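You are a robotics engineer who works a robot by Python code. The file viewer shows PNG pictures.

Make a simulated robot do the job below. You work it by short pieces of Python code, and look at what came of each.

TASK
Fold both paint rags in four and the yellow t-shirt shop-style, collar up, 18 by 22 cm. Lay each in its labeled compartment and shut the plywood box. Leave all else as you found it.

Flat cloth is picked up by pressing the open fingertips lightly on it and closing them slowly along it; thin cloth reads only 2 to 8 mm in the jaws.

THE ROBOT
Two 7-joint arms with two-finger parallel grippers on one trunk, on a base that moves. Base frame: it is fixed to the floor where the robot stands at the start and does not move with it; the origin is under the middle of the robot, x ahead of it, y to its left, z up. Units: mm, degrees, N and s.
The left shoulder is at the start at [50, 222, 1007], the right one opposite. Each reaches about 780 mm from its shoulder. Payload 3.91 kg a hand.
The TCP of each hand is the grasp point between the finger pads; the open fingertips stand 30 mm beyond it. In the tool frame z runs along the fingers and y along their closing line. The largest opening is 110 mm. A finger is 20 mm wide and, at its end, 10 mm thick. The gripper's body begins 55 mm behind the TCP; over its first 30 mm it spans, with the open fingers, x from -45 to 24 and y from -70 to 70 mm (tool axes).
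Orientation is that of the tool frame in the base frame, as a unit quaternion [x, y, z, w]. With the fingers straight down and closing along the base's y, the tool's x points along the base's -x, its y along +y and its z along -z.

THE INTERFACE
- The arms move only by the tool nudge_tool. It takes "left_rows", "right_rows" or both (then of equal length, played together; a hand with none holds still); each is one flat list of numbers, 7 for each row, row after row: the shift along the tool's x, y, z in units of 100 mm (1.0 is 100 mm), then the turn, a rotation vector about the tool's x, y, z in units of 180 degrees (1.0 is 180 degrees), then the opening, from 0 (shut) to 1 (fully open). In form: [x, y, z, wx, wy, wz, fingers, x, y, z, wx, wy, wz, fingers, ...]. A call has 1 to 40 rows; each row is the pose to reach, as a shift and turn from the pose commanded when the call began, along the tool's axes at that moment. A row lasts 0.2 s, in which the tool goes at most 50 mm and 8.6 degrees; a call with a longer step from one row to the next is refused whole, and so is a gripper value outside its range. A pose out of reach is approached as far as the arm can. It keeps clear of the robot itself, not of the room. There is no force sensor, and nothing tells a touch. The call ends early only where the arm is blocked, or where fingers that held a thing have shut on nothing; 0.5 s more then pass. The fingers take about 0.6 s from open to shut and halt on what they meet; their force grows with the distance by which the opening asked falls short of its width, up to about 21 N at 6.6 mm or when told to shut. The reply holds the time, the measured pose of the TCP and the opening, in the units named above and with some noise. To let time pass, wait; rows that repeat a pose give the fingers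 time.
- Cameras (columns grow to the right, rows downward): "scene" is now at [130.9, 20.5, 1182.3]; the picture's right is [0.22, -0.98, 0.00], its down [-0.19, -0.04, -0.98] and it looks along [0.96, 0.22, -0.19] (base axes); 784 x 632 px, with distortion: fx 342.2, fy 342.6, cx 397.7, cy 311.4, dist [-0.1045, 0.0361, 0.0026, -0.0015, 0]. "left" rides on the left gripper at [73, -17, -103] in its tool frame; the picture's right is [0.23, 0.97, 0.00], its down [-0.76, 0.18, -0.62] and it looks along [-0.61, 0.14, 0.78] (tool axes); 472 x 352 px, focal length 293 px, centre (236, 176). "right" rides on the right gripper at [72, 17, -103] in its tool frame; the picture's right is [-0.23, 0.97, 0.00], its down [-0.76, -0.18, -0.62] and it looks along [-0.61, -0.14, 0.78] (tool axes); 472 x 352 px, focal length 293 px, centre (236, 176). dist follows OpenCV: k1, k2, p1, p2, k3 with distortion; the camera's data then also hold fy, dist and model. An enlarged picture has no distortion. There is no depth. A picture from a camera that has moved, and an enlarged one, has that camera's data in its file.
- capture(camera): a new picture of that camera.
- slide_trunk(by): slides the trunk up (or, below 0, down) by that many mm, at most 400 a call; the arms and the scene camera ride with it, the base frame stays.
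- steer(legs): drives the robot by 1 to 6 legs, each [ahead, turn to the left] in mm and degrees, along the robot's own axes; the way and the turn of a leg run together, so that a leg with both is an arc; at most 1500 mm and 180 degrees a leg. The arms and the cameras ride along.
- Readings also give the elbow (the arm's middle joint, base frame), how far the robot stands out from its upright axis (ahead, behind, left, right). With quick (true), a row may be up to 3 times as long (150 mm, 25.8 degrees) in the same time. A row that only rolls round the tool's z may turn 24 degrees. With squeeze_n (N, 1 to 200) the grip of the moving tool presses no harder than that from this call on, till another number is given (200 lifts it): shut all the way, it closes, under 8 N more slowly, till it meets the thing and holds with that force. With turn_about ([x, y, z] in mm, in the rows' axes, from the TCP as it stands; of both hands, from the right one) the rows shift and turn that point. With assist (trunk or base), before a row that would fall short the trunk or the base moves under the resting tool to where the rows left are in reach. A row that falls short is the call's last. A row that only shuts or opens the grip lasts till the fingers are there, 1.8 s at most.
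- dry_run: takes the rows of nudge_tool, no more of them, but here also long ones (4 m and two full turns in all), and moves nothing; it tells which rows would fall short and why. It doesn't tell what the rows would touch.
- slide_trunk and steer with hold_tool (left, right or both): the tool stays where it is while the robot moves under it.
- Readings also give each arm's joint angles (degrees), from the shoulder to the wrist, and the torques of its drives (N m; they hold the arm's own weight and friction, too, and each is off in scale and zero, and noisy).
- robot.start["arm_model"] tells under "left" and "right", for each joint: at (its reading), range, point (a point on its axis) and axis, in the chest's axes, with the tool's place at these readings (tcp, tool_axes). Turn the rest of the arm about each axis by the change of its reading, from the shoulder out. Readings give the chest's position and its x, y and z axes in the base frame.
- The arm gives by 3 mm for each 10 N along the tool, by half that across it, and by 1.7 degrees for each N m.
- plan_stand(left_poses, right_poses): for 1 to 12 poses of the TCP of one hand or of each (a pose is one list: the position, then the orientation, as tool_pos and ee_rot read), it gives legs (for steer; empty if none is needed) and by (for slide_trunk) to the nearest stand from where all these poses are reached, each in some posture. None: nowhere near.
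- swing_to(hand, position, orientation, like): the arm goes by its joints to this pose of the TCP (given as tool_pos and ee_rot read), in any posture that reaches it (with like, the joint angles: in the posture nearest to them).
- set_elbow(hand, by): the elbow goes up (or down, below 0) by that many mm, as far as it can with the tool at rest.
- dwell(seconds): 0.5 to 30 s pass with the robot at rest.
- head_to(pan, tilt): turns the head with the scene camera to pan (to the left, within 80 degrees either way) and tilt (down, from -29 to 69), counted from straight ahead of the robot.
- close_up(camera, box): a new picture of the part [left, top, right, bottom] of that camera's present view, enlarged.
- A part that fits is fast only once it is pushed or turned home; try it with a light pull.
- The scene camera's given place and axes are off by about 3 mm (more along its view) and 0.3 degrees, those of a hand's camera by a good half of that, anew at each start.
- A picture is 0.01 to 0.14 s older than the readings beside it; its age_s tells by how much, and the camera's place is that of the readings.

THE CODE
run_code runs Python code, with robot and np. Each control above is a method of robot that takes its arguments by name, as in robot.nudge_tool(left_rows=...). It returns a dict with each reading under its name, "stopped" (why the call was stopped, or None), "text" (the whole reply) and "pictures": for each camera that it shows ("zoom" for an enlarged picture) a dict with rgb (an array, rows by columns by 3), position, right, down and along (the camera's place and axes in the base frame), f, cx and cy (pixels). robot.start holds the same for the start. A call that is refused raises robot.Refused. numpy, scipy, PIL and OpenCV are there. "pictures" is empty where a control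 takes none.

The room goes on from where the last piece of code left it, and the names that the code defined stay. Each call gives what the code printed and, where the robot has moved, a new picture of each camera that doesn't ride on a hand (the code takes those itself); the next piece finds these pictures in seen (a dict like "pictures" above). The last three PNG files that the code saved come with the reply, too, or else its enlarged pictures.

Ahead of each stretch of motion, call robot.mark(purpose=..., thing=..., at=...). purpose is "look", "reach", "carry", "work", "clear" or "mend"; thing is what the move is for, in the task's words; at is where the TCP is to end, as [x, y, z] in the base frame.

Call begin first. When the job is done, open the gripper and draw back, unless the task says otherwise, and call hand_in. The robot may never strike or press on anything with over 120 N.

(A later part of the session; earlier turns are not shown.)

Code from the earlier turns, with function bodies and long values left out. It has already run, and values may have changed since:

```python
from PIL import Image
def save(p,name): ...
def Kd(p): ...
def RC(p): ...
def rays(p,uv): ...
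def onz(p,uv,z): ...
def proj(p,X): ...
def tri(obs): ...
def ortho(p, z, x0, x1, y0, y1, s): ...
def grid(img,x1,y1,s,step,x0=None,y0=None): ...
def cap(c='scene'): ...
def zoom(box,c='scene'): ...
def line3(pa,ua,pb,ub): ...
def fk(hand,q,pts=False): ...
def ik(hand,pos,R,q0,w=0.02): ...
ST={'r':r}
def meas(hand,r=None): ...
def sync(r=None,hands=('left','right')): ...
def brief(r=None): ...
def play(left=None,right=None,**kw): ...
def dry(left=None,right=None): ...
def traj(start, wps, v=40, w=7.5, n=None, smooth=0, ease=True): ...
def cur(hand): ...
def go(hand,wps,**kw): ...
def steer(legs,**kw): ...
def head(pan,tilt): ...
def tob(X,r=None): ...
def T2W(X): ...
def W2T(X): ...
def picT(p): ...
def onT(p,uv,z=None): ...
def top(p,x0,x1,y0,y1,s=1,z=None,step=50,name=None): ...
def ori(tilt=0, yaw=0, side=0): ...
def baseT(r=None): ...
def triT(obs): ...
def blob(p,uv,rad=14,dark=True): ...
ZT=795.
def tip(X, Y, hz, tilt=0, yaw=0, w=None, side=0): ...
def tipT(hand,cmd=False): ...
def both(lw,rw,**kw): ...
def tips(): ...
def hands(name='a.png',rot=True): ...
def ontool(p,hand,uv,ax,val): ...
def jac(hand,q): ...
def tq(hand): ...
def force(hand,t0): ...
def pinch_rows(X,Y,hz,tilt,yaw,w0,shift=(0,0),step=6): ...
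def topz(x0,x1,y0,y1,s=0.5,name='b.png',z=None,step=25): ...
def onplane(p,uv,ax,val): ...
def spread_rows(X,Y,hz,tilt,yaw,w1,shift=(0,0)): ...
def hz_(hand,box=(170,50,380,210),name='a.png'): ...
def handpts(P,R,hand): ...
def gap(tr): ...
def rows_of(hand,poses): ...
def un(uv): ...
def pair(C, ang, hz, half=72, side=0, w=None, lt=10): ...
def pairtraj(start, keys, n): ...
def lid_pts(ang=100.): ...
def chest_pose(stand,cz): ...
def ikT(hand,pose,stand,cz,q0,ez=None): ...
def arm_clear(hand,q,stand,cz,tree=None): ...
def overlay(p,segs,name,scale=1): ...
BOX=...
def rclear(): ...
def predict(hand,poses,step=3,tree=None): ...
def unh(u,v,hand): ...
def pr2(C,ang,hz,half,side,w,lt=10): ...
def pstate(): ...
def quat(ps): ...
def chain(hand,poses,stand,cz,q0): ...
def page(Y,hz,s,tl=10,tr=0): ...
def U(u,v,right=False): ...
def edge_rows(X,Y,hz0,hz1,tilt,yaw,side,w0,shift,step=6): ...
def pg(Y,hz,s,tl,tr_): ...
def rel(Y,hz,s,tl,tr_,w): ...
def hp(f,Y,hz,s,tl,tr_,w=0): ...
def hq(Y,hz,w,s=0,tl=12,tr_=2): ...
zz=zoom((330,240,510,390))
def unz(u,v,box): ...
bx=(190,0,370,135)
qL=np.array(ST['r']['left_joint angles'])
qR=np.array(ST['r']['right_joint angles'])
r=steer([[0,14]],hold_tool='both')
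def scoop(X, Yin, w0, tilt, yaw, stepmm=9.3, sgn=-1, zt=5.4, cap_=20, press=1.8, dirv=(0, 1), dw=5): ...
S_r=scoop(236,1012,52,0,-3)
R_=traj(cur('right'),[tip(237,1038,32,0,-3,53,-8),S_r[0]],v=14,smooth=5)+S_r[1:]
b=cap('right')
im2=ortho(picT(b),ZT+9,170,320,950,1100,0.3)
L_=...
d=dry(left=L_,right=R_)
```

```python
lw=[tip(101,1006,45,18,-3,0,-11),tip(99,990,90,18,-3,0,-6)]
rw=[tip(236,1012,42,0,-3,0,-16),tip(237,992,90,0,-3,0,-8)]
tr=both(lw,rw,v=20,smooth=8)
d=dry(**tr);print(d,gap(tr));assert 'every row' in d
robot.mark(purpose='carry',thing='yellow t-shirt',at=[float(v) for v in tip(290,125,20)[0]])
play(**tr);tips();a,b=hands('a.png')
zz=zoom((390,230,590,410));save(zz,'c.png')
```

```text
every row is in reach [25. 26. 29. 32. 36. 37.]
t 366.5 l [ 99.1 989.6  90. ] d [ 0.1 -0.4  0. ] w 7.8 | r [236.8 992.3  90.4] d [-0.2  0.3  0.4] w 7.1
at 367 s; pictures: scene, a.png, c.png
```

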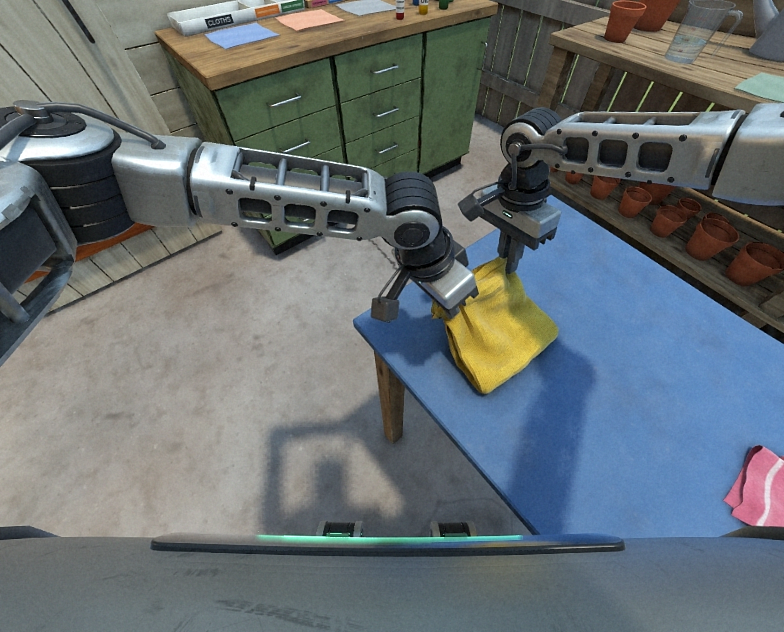

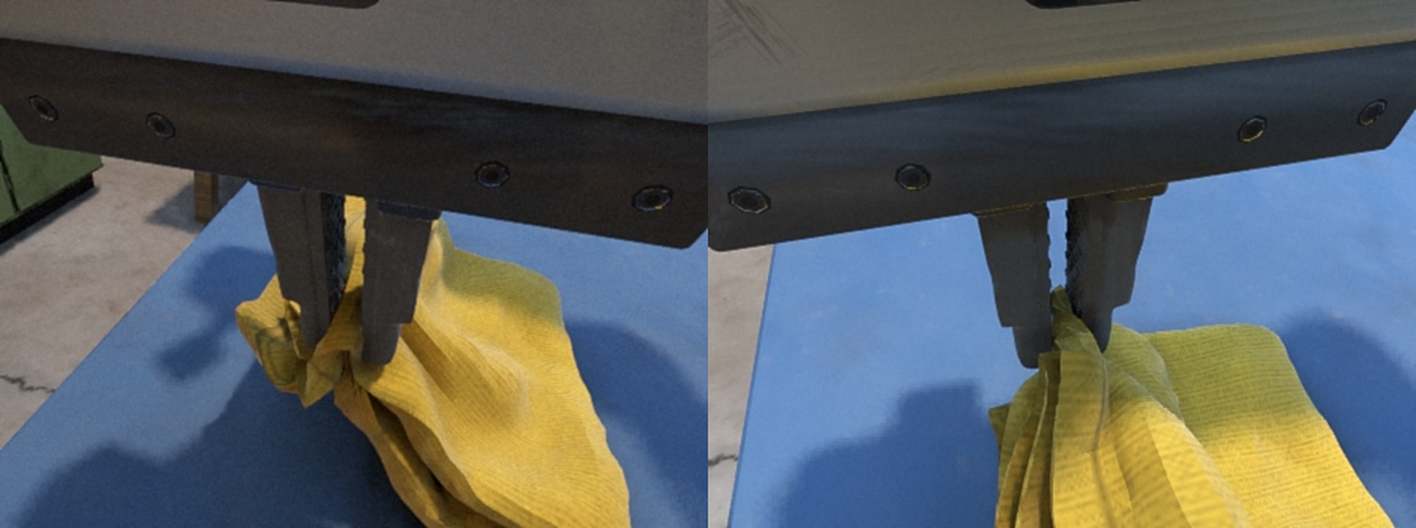

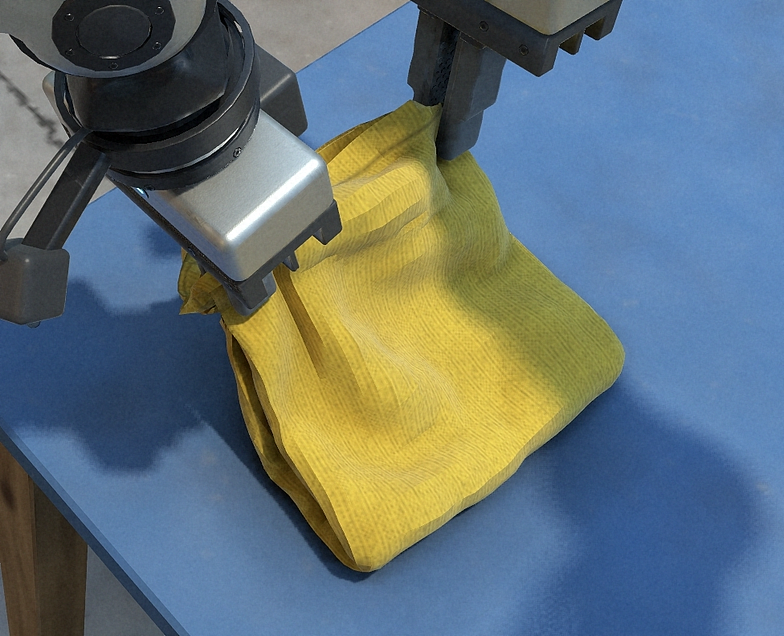

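```python
def pr2(k,w=0):
    Cx,Cy,ang,hz,half,side,lt,rt=k
    u=np.array([np.cos(np.radians(ang)),np.sin(np.radians(ang))]);C=np.array([Cx,Cy],float)
    l_=C+half*u;r_=C-half*u
    return tip(l_[0],l_[1],hz+0.1*lt,lt,-180+ang,w,side),tip(r_[0],r_[1],hz,rt,-180+ang,w,side)
def ptraj(keys,v=30,w=6.5,smooth=15):
    P=[pr2(k) for k in keys];return both([x[0] for x in P],[x[1] for x in P],v=v,w=w,smooth=smooth)
def drive(st,legs,n=12):
    x,y,h_=st;out=[(x,y,h_)]
    for d_,t_ in legs:
        for i in range(n):
            hm=np.radians(h_+t_/n/2);x+=d_/n*np.cos(hm);y+=d_/n*np.sin(hm);h_+=t_/n;out.append((x,y,h_))
    return np.array(out)
print('door',W2T([-60,605,0]).round(),W2T([695,1527,0]).round())
keys=[(160,975,176,170,69,5,16,-2),(135,990,171,240,69,18,15,-3),(92,1038,164.4,290,69,30,15,-3)]
tr=ptraj(keys);print(dry(**tr),gap(tr))
qL=np.array(ST['r']['left_joint angles']);qR=np.array(ST['r']['right_joint angles'])
lay=[(380,188,90,290,69,45,15,-3),(455,188,90,235,69,52,15,-3),(455,188,90,195,69,50,15,-3),(400,188,90,165,69,38,15,-3),(345,188,90,105,69,20,15,-3),(310,188,90,28,69,6,15,-3),(285,188,90,26,69,4,15,-3)]
for stand in[(-215,460,-23),(-230,470,-23),(-215,480,-28)]:
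    print(stand)
    ql,qr=np.array([95,0,-100,80,70,-40,0.]),np.array([100,30,-110,80,-80,40,0.])
    for k in lay:
        l_,r_=pr2(k);ql,el=ikT('left',l_,stand,1220,ql);qr,er=ikT('right',r_,stand,1220,qr,ez=20)
        print('  ',k[0],k[3],round(el),ql.round(),round(er),qr.round(),*arm_clear('right',qr,stand,1220))
```

```text
door [-367. -698.    0.] [-1210.   145.     0.]
every row is in reach [36. 36. 36. 36. 37. 37. 38. 37. 36. 36.]
(-215, 460, -23)
   380 290 0 [ 108.   16. -112.   86.   60.  -63.   10.] 0 [ 98.  27. -99.  72. -99.  44. -62.] [73. 53. 67. 76.] [ -51.   22. 1254.]
   455 235 0 [  99.   12. -117.   71.   48.  -52.   10.] 0 [  91.   12. -109.   46.  -85.   26.  -76.] [66. 46. 70. 64.] [  -0.   82. 1221.]
   455 195 0 [  95.   11. -118.   68.   47.  -50.   11.] 0 [  90.    7. -119.   40.  -69.   22.  -84.] [76. 56. 70. 58.] [  10.  100. 1212.]
   400 165 0 [  94.   13. -115.   74.   58.  -52.    8.] 0 [  96.   12. -126.   52.  -69.   29.  -77.] [75. 55. 67. 56.] [  -3.   79. 1238.]
   345 105 0 [  88.   13. -110.   71.   74.  -53.   -2.] 0 [  94.    8. -132.   47.  -55.   43.  -85.] [78. 58. 66. 51.] [   7.   95. 1225.]
   310 28 0 [  76.   10. -106.   59.   85.  -52.  -16.] 0 [  78.   -4. -140.   16.  -40.   61.  -99.] [113.  93.  55.  41.] [  21.  155. 1145.]
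   285 26 0 [  77.   11. -106.   64.   85.  -52.  -12.] 0 [  86.    1. -145.   35.  -39.   54.  -93.] [90. 70. 55. 41.] [  19.  125. 1182.]
(-230, 470, -23)
   380 290 0 [ 107.   14. -112.   81.   62.  -61.    7.] 0 [ 97.  24. -99.  65. -95.  43. -68.] [81. 61. 75. 76.] [ -56.   41. 1252.]
   455 235 0 [  98.   10. -117.   64.   51.  -50.    6.] 0 [  89.    7. -106.   33.  -75.   28.  -90.] [89. 69. 76. 64.] [  -3.  114. 1209.]
   455 195 0 [  93.    8. -118.   61.   50.  -47.    7.] 0 [  86.    2. -114.   24.  -58.   27. -101.] [105.  85.  70.  58.] [   6.  138. 1191.]
   400 165 0 [  93.   11. -115.   68.   60.  -51.    4.] 0 [  94.    8. -129.   43.  -55.   30.  -88.] [92. 72. 71. 56.] [  -7.  106. 1230.]
   345 105 0 [  86.   11. -109.   64.   76.  -52.   -7.] 0 [  92.    3. -138.   36.  -43.   46.  -94.] [101.  81.  66.  51.] [   2.  126. 1213.]
   310 28 0 [  75.    7. -103.   51.   88.  -53.  -22.] 13 [  75.   -6. -138.    8.  -41.   63. -103.] [132. 112.  59.  44.] [   5.  177. 1131.]
   285 26 0 [  75.    8. -104.   57.   87.  -53.  -17.] 0 [  78.   -4. -145.   15.  -35.   63. -101.] [121. 101.  55.  41.] [   5.  164. 1143.]
(-215, 480, -28)
   380 290 0 [ 109.   19. -113.   88.   60.  -65.   12.] 0 [ 97.  19. -99.  62. -91.  43. -73.] [89. 69. 82. 76.] [ -59.   57. 1251.]
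   455 235 0 [ 100.   16. -118.   73.   48.  -55.   13.] 0 [  87.   -0. -101.   25.  -71.   31. -100.] [110.  90.  76.  64.] [  -3.  140. 1200.]
   455 195 0 [  96.   15. -119.   70.   47.  -52.   14.] 2 [  82.   -9.  -96.    8.  -66.   34. -115.] [145. 125.  71.  58.] [   9.  182. 1175.]
   400 165 0 [  95.   17. -116.   76.   57.  -54.   11.] 0 [  91.    3. -123.   37.  -58.   34.  -93.] [97. 77. 71. 56.] [ -12.  120. 1214.]
   345 105 0 [  88.   17. -111.   73.   73.  -53.    2.] 0 [  89.   -2. -135.   29.  -44.   49.  -98.] [112.  92.  66.  51.] [  -2.  144. 1198.]
   310 28 0 [  77.   14. -106.   62.   85.  -51.  -12.] 19 [  75.  -10. -136.    8.  -44.   63. -104.] [141. 121.  61.  46.] [  -0.  185. 1132.]
   285 26 0 [  77.   15. -107.   66.   84.  -51.   -8.] 6 [  75.   -9. -136.    8.  -44.   66. -104.] [138. 118.  57.  43.] [  -2.  183. 1130.]
at 367 s; pictures: scene
```

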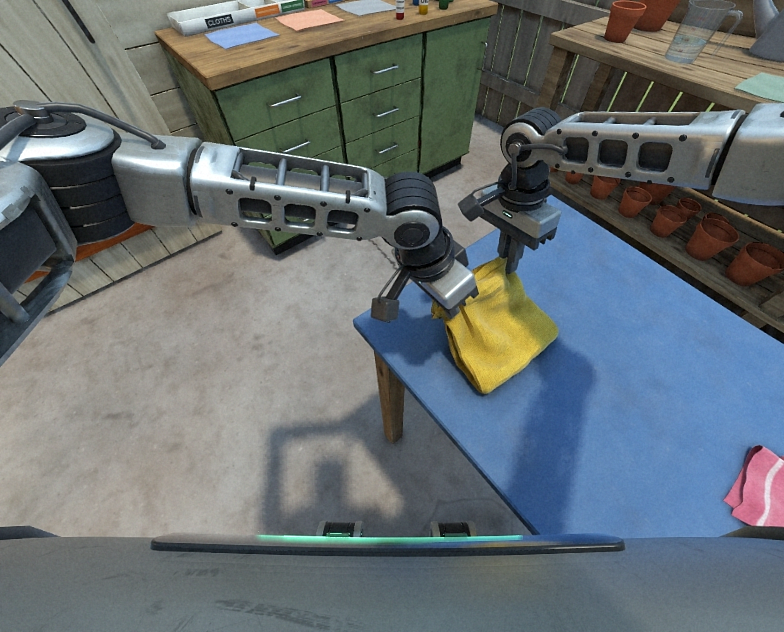

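```python
keys=[(163,975,177,165,69,5,16,-2),(150,1020,171,240,69,22,15,-3),(134,1120,164.4,290,69,38,15,-3)]
tr=ptraj(keys,v=28);d=dry(**tr);print(d,gap(tr));assert 'every row' in d
play(**tr);tips();a,b=hands('a.png');brief()
path=drive(baseT(),[[-423,0],[301,-74.4]]);qr=np.array(ST['r']['right_joint angles']);cz=ST['r']['chest position'][2]
for st in path[12::2]: print(st.round(),*arm_clear('right',qr,st,cz))
```

```text
every row is in reach [37. 36. 35. 35. 35. 36. 37. 37. 37. 36. 36. 36.]
t 369.6 l [  67.6 1138.9  291.2] d [ 0.1  0.3 -0.3] w 7.5 | r [ 199.6 1102.1  290. ] d [-0.9  0.7  0. ] w 6.5
t 369.6 stopped None base [1367.3, 602.8, -32.9] chest z 1208.8 out [580.0, 290.0, 370.0, 460.0]
  left [1794.5  365.  1109.1] err [ 0.3 -0.2 -0.2] z [0.54, -0.35, -0.76] y [0.78, -0.14, 0.62] w 7.5 q [114.0, 21.0, -107.0, 110.0, 67.0, -75.0, 22.0] el [1797.0, 693.0, 1319.0]
  right [1768.8  221.  1108.6] err [ 0.5  0.8 -0. ] z [0.62, -0.05, -0.79] y [0.78, -0.13, 0.62] w 6.5 q [103.0, 40.0, -98.0, 102.0, -104.0, 58.0, -46.0] el [1389.0, 111.0, 1261.0]
[-487.  392.   51.] [330. 324. 351. 625.] [   1.  367. 1261.]
[-452.  427.   39.] [276. 258. 285. 562.] [  20.  298. 1261.]
[-410.  454.   27.] [212. 192. 219. 491.] [  23.  227. 1261.]
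[-363.  472.   14.] [150. 130. 157. 412.] [  11.  157. 1261.]
[-313.  479.    2.] [101.  81. 108. 316.] [ -15.   90. 1261.]
[-264.  475.  -11.] [ 84.  64.  91. 217.] [ -56.   32. 1261.]
[-216.  460.  -23.] [109.  89.  81. 116.] [-108.  -17. 1261.]
at 370 s; pictures: scene, a.png
```

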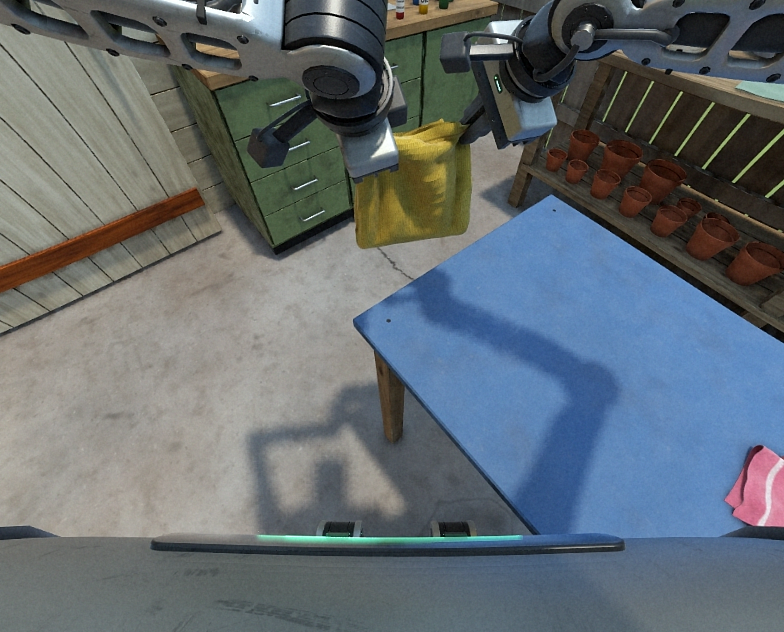

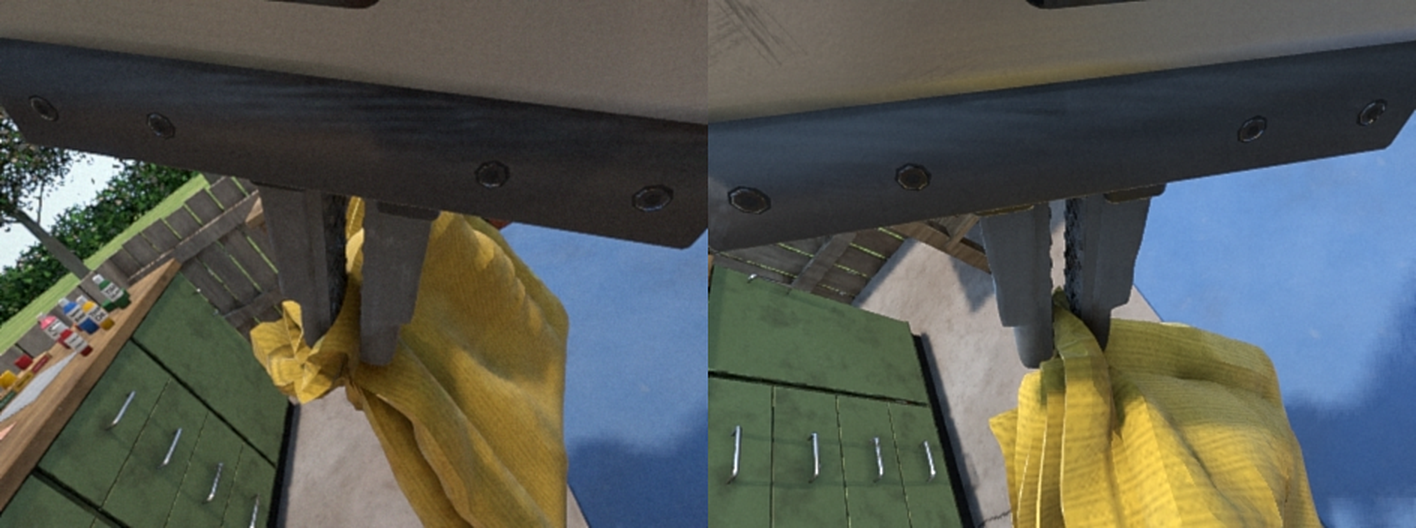

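```python
robot.mark(purpose='carry',thing='yellow t-shirt',at=[float(v) for v in tip(310,119,26)[0]])
r=steer([[-423,0],[298,-74.4]]);print(r['stopped'],baseT());tips();print(rclear())
p=cap();save(p,'a.png')
print(BOX)
```

```text
t 376.1 stopped None base [1105.3, 568.2, -106.7] chest z 1208.7 out [570.0, 290.0, 380.0, 460.0]
  left [ 998.8   91.3 1109.3] err [0. 0. 0.] z [-0.19, -0.62, -0.76] y [0.08, -0.78, 0.62] w 7.1 q [114.0, 22.0, -107.0, 110.0, 67.0, -74.0, 22.0] el [1315.0, 180.0, 1318.0]
  right [ 852.4   77.4 1108.5] err [0. 0. 0.] z [0.12, -0.61, -0.79] y [0.08, -0.78, 0.62] w 6.1 q [103.0, 40.0, -98.0, 102.0, -104.0, 58.0, -45.0] el [642.0, 412.0, 1261.0]
None [-215.1  458.1  -22.4]
t 376.1 l [266.7 297.2 291.5] d [0. 0. 0.] w 7.1 | r [266.6 159.4 289.9] d [0. 0. 0.] w 6.1
(array([106.,  86.,  80., 118.]), array([-103.,  -18., 1261.]))
[[[14, 313, 870], [540, 313, 870], [540, 33, 870], [14, 33, 870], [14, 313, 870]], [[22, 304, 803], [224, 304, 803], [224, 41, 803], [22, 41, 803], [22, 304, 803]], [[232, 304, 803], [531, 304, 803], [531, 41, 803], [232, 41, 803], [232, 304, 803]], [[228, 304, 861], [228, 41, 861]], [[14, 33, 872], [14, -15, 1149], [541, -15, 1149], [541, 33, 872]]]
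at 376 s; pictures: scene, a.png
```

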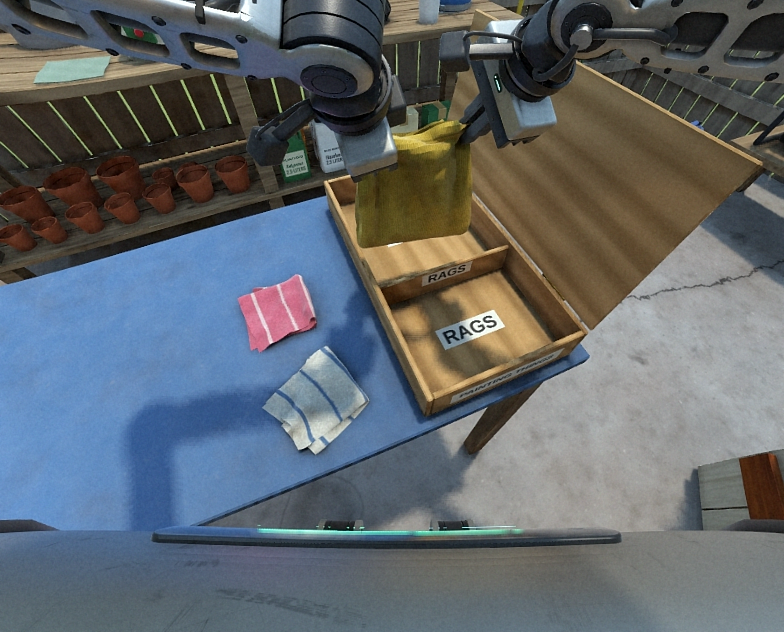

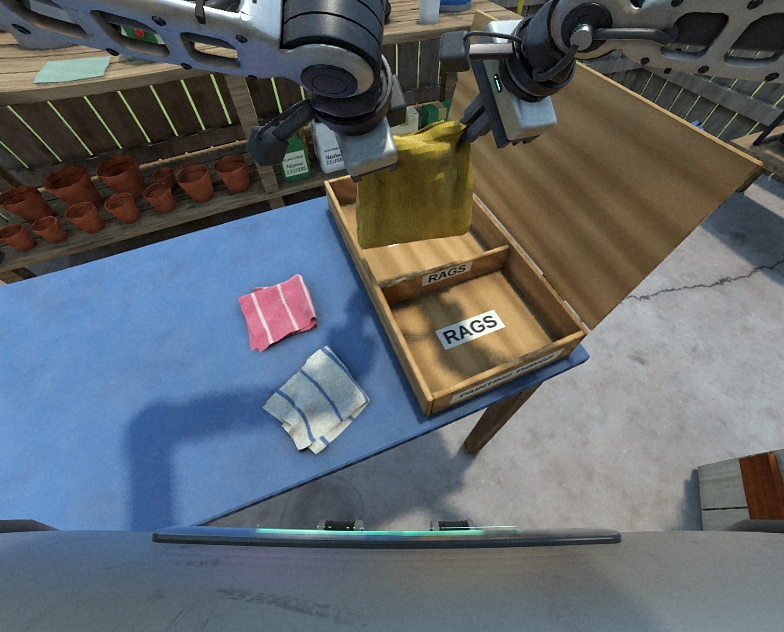

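```python
overlay(p,BOX,'a.png',2)
print(onplane(p,[[428,403],[586,333],[325,180]],2,870).round(1))
print(onplane(p,[[763,168]],2,1149).round(1))
# packet: bottom corners assumed straight below the hands
for X in(255,267,280): print(X,onplane(p,[[360,248],[470,232],[358,180],[471,145]],0,X).round().tolist())
zz=zoom((330,100,500,260));save(zz,'b.png')
```

```text
[[ 11.7 319.7  75. ]
 [ 14.3  45.   75. ]
 [543.8 314.4  75. ]]
[[  9.5  -3.7 354. ]]
255 [[255.0, 326.0, 140.0], [255.0, 123.0, 102.0], [255.0, 317.0, 260.0], [255.0, 154.0, 273.0]]
267 [[267.0, 323.0, 127.0], [267.0, 114.0, 88.0], [267.0, 314.0, 251.0], [267.0, 146.0, 265.0]]
280 [[280.0, 320.0, 114.0], [280.0, 104.0, 73.0], [280.0, 311.0, 242.0], [280.0, 136.0, 256.0]]
at 376 s; pictures: a.png, b.png
```

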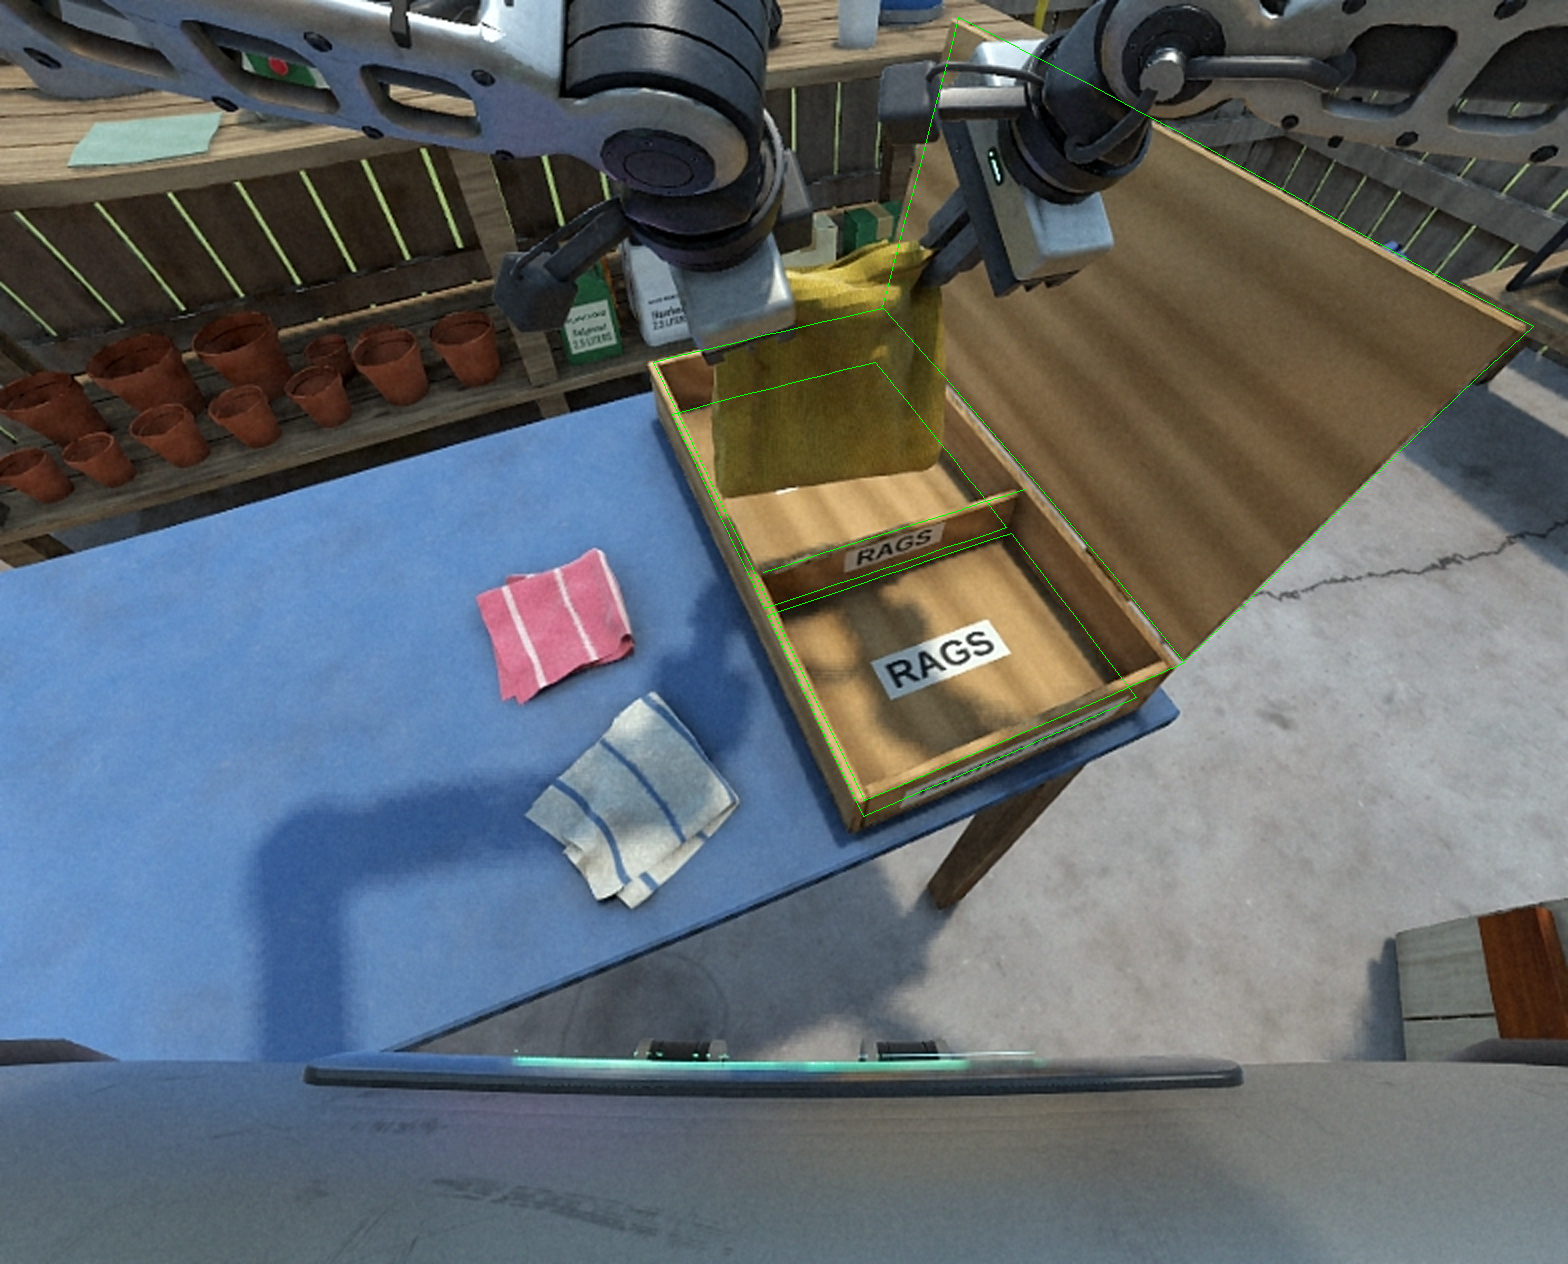

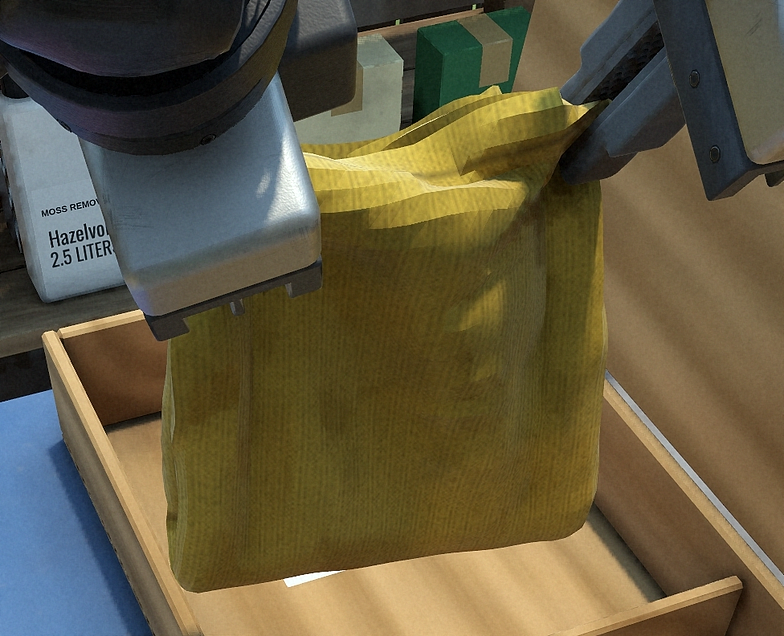

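```python
keys1=[(380,192,90,285,69,47,15,-3),(462,184,90,240,69,55,15,-3),(478,184,90,200,69,56,15,-3)]
keys2=[(476,184,90,186,69,55,15,-3),(445,184,90,172,69,49,15,-3),(392,184,90,138,69,38,15,-3),(346,184,90,84,69,25,15,-3),(322,184,90,34,69,14,15,-3)]
tr=ptraj(keys1+keys2,v=26);print(dry(**tr),gap(tr));predict('right',tr['right'],2)
```

```text
every row is in reach [35. 35. 35. 35. 36. 36. 36. 36. 36. 36. 36. 36. 36. 36. 36. 36. 36. 36. 36. 35.]
[ 260.  154. 1108.] 0 [ 103.   39.  -98.  100. -104.   57.  -46.] [102.  82.  76. 113.] [-100.  -17. 1259.]
[ 307.  138. 1104.] 0 [ 100.   35.  -98.   89. -105.   51.  -51.] [81. 61. 63. 96.] [ -78.   -4. 1249.]
[ 354.  124. 1099.] 0 [  97.   29.  -97.   76. -104.   45.  -58.] [59. 39. 51. 80.] [ -55.   13. 1237.]
[ 397.  117. 1077.] 0 [  92.   23.  -96.   63. -104.   37.  -63.] [40. 20. 41. 70.] [ -29.   37. 1216.]
[ 436.  114. 1048.] 0 [  86.   15.  -94.   48. -101.   29.  -74.] [41. 21. 48. 60.] [  -5.   71. 1188.]
[ 448.  113. 1005.] 0 [ 81.   9. -92.  37. -97.  25. -84.] [58. 38. 63. 52.] [   7.   96. 1160.]
[411. 113. 979.] 0 [  82.   15.  -96.   48. -100.   33.  -75.] [35. 15. 42. 50.] [  -8.   70. 1165.]
[370. 113. 951.] 0 [ 82.  19. -98.  55. -99.  41. -72.] [24.  4. 27. 47.] [ -20.   53. 1167.]
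[339. 113. 912.] 0 [ 80.  19. -99.  54. -95.  48. -74.] [24.  4. 27. 43.] [ -20.   55. 1158.]
[318. 113. 867.] 0 [ 77.  13. -99.  44. -90.  56. -81.] [39. 19. 45. 38.] [  -8.   79. 1137.]
[315. 113. 858.] 0 [ 76.  12. -99.  40. -89.  58. -83.] [46. 26. 51. 36.] [  -5.   88. 1132.]
at 376 s; pictures: scene
```

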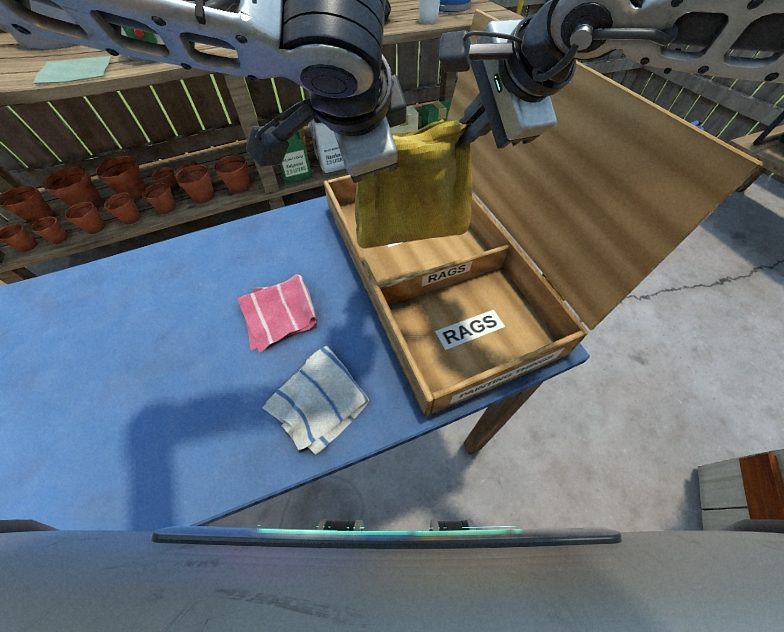

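```python
r=robot.set_elbow(hand='right',by=100.0);sync(r);print(rclear());tips()
keys1=[(380,192,90,285,69,43,15,-3),(462,184,90,240,69,52,15,-3),(478,184,90,200,69,55,15,-3)]
tr=ptraj(keys1,v=26);d=dry(**tr);print(d);predict('right',tr['right'],2)
```

```text
(array([189., 170., 139., 118.]), array([-106.,   23., 1361.]))
t 377.7 l [266.8 296.6 291.5] d [0. 0. 0.] w 7.1 | r [267.1 158.9 290.3] d [0. 0. 0.] w 6.1
every row is in reach
[ 261.  153. 1108.] 0 [ 127.   30. -131.  100.  -88.   35.  -43.] [185. 165. 136. 113.] [-101.   24. 1357.]
[ 309.  138. 1105.] 0 [ 120.   26. -128.   87.  -84.   34.  -52.] [154. 134. 121.  97.] [ -73.   32. 1335.]
[ 358.  123. 1100.] 0 [ 112.   22. -123.   72.  -79.   34.  -63.] [121. 101. 105.  81.] [ -44.   44. 1306.]
[ 402.  117. 1076.] 0 [ 104.   16. -121.   59.  -78.   28.  -69.] [90. 70. 84. 70.] [ -16.   62. 1269.]
[ 440.  114. 1045.] 0 [  94.   10. -115.   43.  -75.   24.  -80.] [71. 51. 71. 60.] [   7.   89. 1221.]
[ 453.  113. 1012.] 0 [  87.    6. -110.   32.  -72.   21.  -90.] [75. 55. 65. 53.] [  16.  109. 1185.]
[ 453.  113. 1012.] 0 [  87.    6. -110.   32.  -72.   21.  -90.] [75. 55. 65. 53.] [  16.  109. 1185.]
at 378 s; pictures: scene
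```

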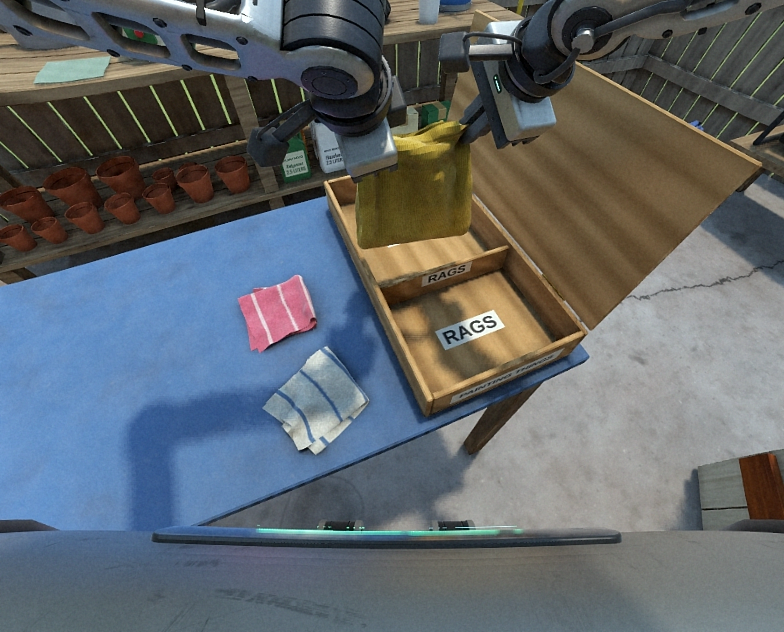

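```python
robot.mark(purpose='carry',thing='yellow t-shirt',at=[float(v) for v in tip(322,115,26,0,-90,0,12)[0]])
play(**tr);tips();print(rclear());brief()
a,b=hands('a.png');zz=zoom((320,110,520,300));save(zz,'b.png')
keys2=[(476,184,90,186,69,53,15,-3),(445,184,90,172,69,45,15,-3),(392,184,90,138,69,31,15,-3),(346,184,90,84,69,19,15,-3),(324,184,90,36,69,13,15,-3)]
tr=ptraj(keys2,v=24);d=dry(**tr);print(d);predict('right',tr['right'],2)
```

```text
t 381.4 l [477.5 252.8 201.6] d [-0.5 -0.2  0.1] w 7.1 | r [476.9 115.4 199.2] d [-1.1  0.4 -0.8] w 6.1
(array([77., 57., 65., 55.]), array([  17.,  112., 1180.]))
t 381.4 stopped None base [1105.2, 568.1, -106.7] chest z 1209.6 out [780.0, 290.0, 330.0, 300.0]
  left [ 975.1 -117.1 1013.4] err [-0.3  0.4  0.3] z [-0.18, -0.81, -0.56] y [0.06, -0.57, 0.82] w 7.1 q [94.0, 9.0, -118.0, 63.0, 44.0, -48.0, 10.0] el [1247.0, 164.0, 1221.0]
  right [ 828.8 -130.3 1011.5] err [ 0.1  1.  -0.7] z [0.14, -0.81, -0.58] y [0.06, -0.57, 0.82] w 6.1 q [85.0, 5.0, -107.0, 31.0, -73.0, 23.0, -93.0] el [783.0, 305.0, 1180.0]
every row is in reach
[ 449.  113. 1004.] 0 [  86.    7. -109.   33.  -75.   23.  -89.] [72. 52. 64. 52.] [  15.  106. 1182.]
[415. 113. 982.] 0 [  89.   10. -113.   41.  -75.   32.  -83.] [61. 41. 65. 51.] [   8.   91. 1196.]
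[379. 113. 958.] 0 [  90.   11. -115.   45.  -74.   41.  -82.] [56. 36. 60. 50.] [   4.   83. 1201.]
[351. 113. 925.] 0 [  88.   12. -116.   45.  -72.   47.  -82.] [52. 32. 57. 46.] [   3.   82. 1192.]
[329. 113. 888.] 0 [  85.   10. -117.   42.  -71.   51.  -84.] [53. 33. 56. 41.] [   5.   90. 1173.]
[317. 113. 860.] 0 [  81.    8. -117.   37.  -70.   53.  -87.] [60. 40. 52. 37.] [   8.  100. 1155.]
[317. 113. 860.] 0 [  81.    8. -117.   37.  -70.   53.  -87.] [60. 40. 52. 37.] [   8.  100. 1155.]
at 382 s; pictures: scene, a.png, b.png
```

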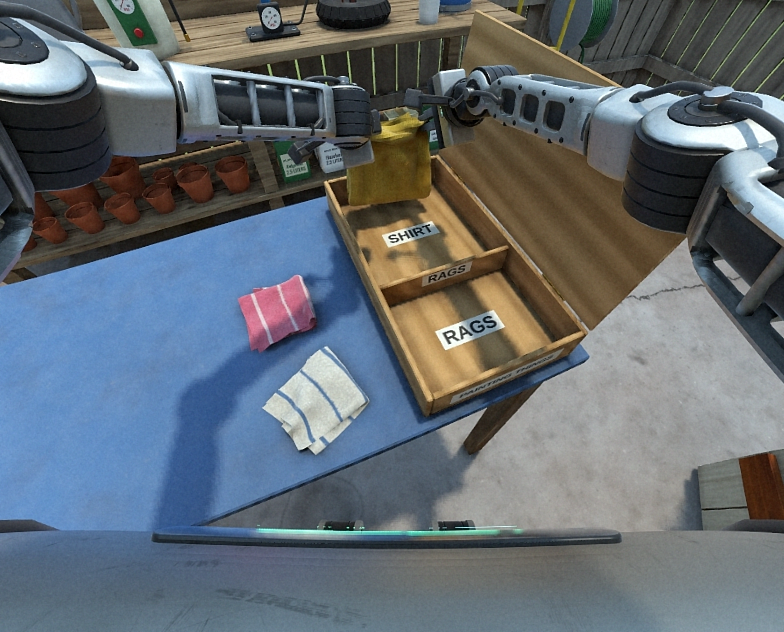

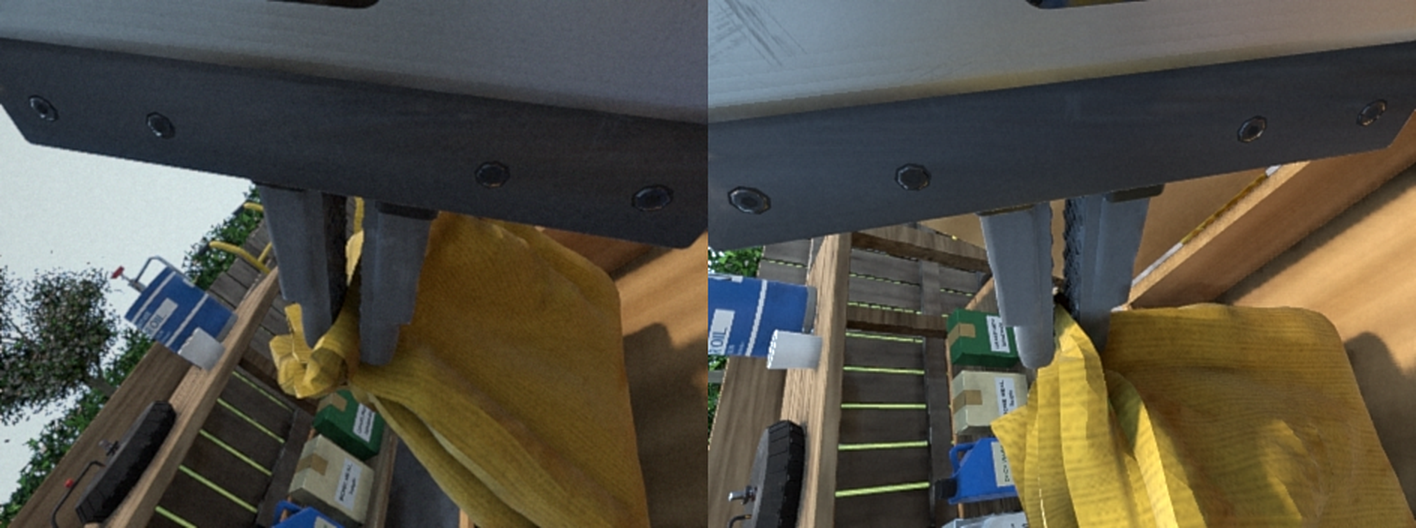

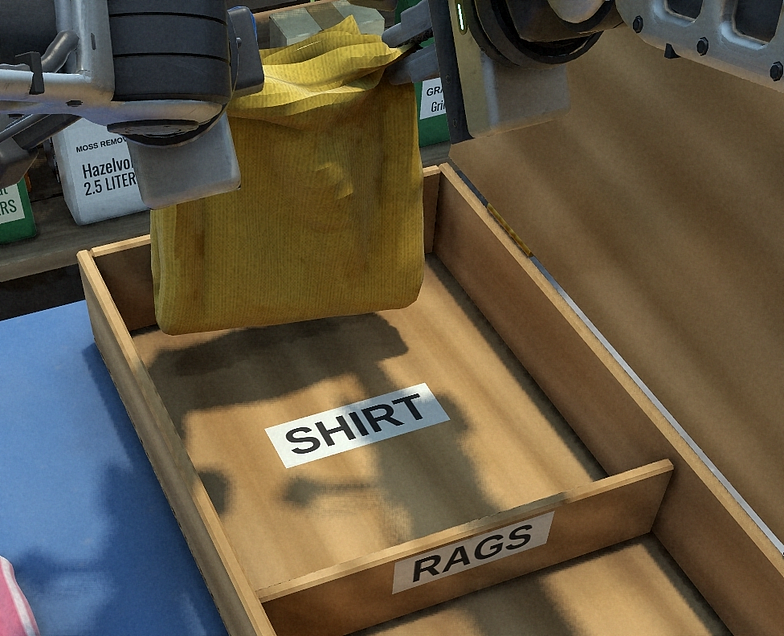

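```python
print(triT([(zz,[416,301]),(b,U(1328,314,1)),(a,U(614,284))]))
for X in(465,478,490): print(onplane(zz,[[165,333],[290,320],[416,301]],0,X).round().tolist())
```

```text
(array([443.2, 106.7, 842.4]), [4.5, 1.2, 3.7])
[[465.0, 283.0, 54.0], [465.0, 195.0, 37.0], [465.0, 97.0, 25.0]]
[[478.0, 280.0, 43.0], [478.0, 190.0, 26.0], [478.0, 90.0, 13.0]]
[[490.0, 277.0, 33.0], [490.0, 185.0, 16.0], [490.0, 84.0, 3.0]]
at 382 s; pictures: none, as the robot has not moved
```

```python
keys2=[(486,184,95,186,69,57,15,-3),(484,184,95,170,69,56,15,-3),(448,184,93,156,69,45,15,-3),(400,184,91,128,69,32,15,-3)]
tr=ptraj(keys2,v=20,smooth=10);d=dry(**tr);print(d);predict('right',tr['right'],2)
assert 'every row' in d
play(**tr);tips();print(rclear())
a,b=hands('a.png');zz=zoom((320,110,520,300));save(zz,'b.png')
```

```text
right hand would fall short: row 2, 3 (row 2: the arm is stretched; short by 8.0 mm and 1.0 degrees; another posture of the arm reaches the last pose; with assist the robot looks for a place from which the rows are in reach)
[ 459.  113. 1005.] 0 [  82.    3. -100.   25.  -69.   24. -105.] [84. 64. 56. 48.] [  20.  123. 1166.]
[456. 112. 980.] 1 [  79.   -4.  -91.    8.  -61.   30. -126.] [118.  98.  47.  41.] [  30.  160. 1151.]
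[423. 113. 968.] 0 [  84.    7. -107.   32.  -71.   33.  -96.] [70. 50. 56. 44.] [  14.  107. 1174.]
[392. 113. 952.] 0 [  87.   10. -112.   39.  -73.   40.  -87.] [59. 39. 60. 46.] [   8.   92. 1186.]
[385. 113. 948.] 0 [  87.   10. -113.   40.  -73.   41.  -86.] [58. 38. 61. 47.] [   7.   90. 1188.]
Traceback (most recent call last):
  File "code145", line 3, in <module>
    assert 'every row' in d
           ^^^^^^^^^^^^^^^^
AssertionError
at 382 s; pictures: scene
```

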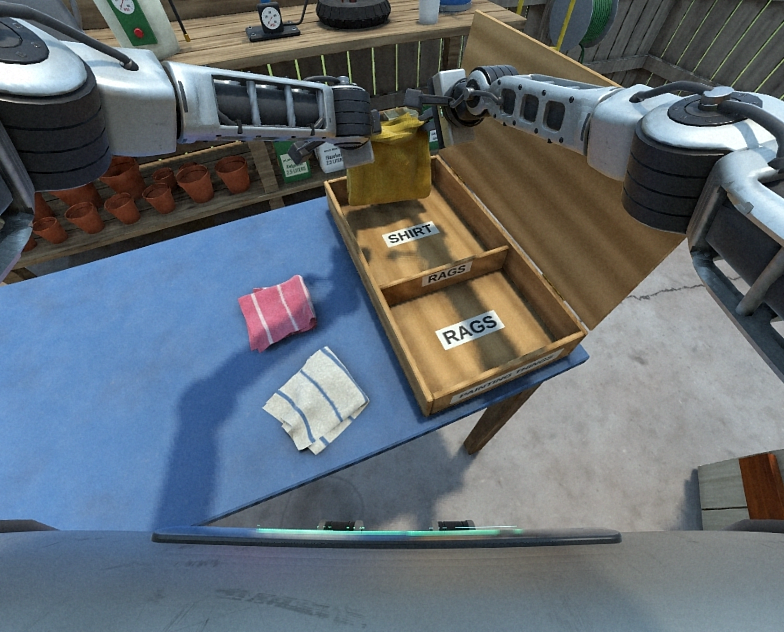

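```python
keys2=[(480,184,93,186,69,57,16,-1),(477,184,93,170,69,57,16,0),(444,184,92,156,69,46,16,-1),(398,184,91,128,69,32,15,-3)]
tr=ptraj(keys2,v=20,smooth=10);d=dry(**tr);print(d,gap(tr));predict('right',tr['right'],2)
assert 'every row' in d
play(**tr);tips();print(rclear())
a,b=hands('a.png');zz=zoom((320,110,520,300));save(zz,'b.png')
```

```text
every row is in reach [34. 32. 32. 33. 34. 35. 36.]
[ 456.  113. 1003.] 0 [  84.    5. -106.   30.  -73.   20.  -95.] [76. 56. 62. 51.] [  17.  113. 1173.]
[441. 114. 977.] 0 [  84.    7. -111.   34.  -76.   21.  -88.] [69. 49. 62. 47.] [  14.  106. 1173.]
[407. 114. 962.] 0 [  87.   10. -114.   40.  -75.   33.  -84.] [60. 40. 63. 47.] [   8.   92. 1188.]
[383. 113. 948.] 0 [  88.   10. -114.   42.  -73.   40.  -85.] [57. 37. 61. 46.] [   6.   88. 1190.]
[383. 113. 948.] 0 [  88.   10. -114.   42.  -73.   40.  -85.] [57. 37. 61. 46.] [   6.   88. 1190.]
t 383.9 l [395.3 253.1 129.4] d [-1.5  0.1 -0.1] w 7.1 | r [398.2 115.4 127. ] d [-1.   0.4 -1. ] w 5.1
(array([57., 37., 62., 48.]), array([   7.,   90., 1187.]))
at 385 s; pictures: scene, a.png, b.png
```

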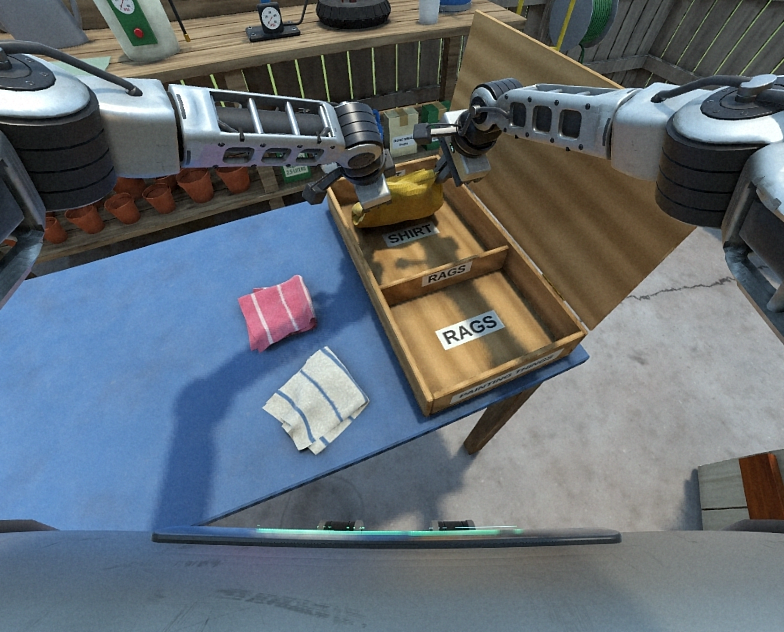

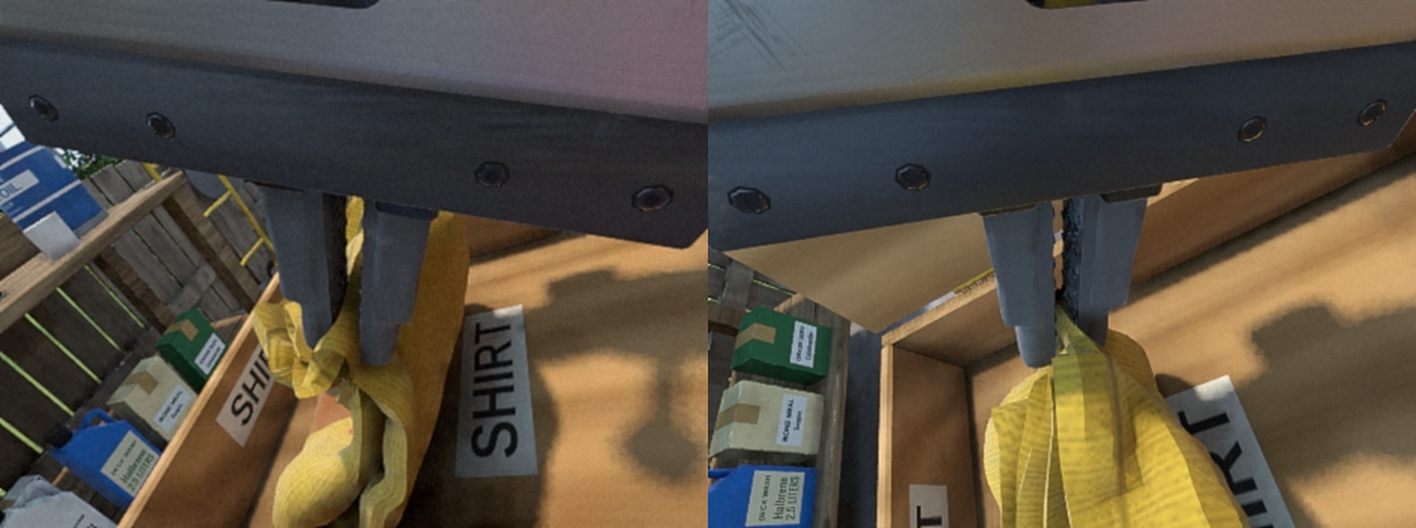

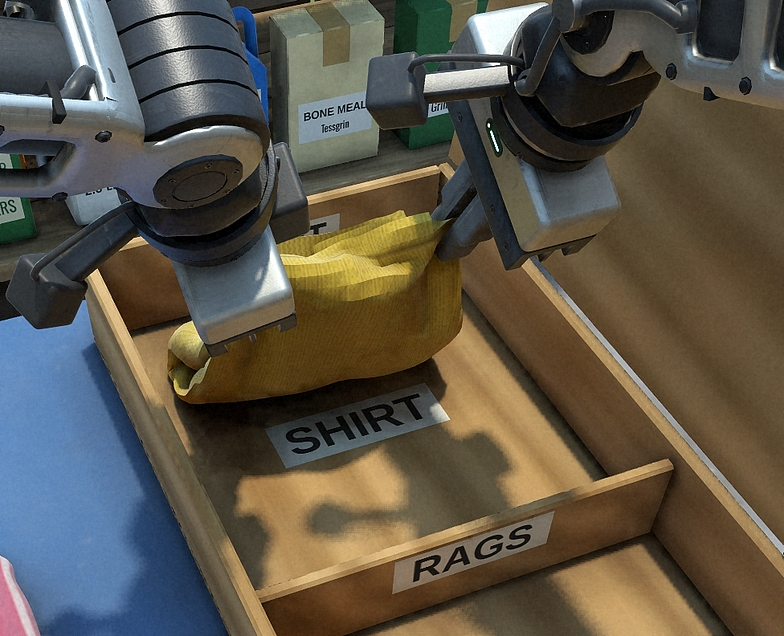

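```python
hz_('right',(160,0,340,135),'b.png');hz_('left',(170,0,350,135),'c.png')
zz=zoom((345,150,455,240));save(zz,'a.png')
```

```text
at 388 s; pictures: b.png, c.png, a.png
```

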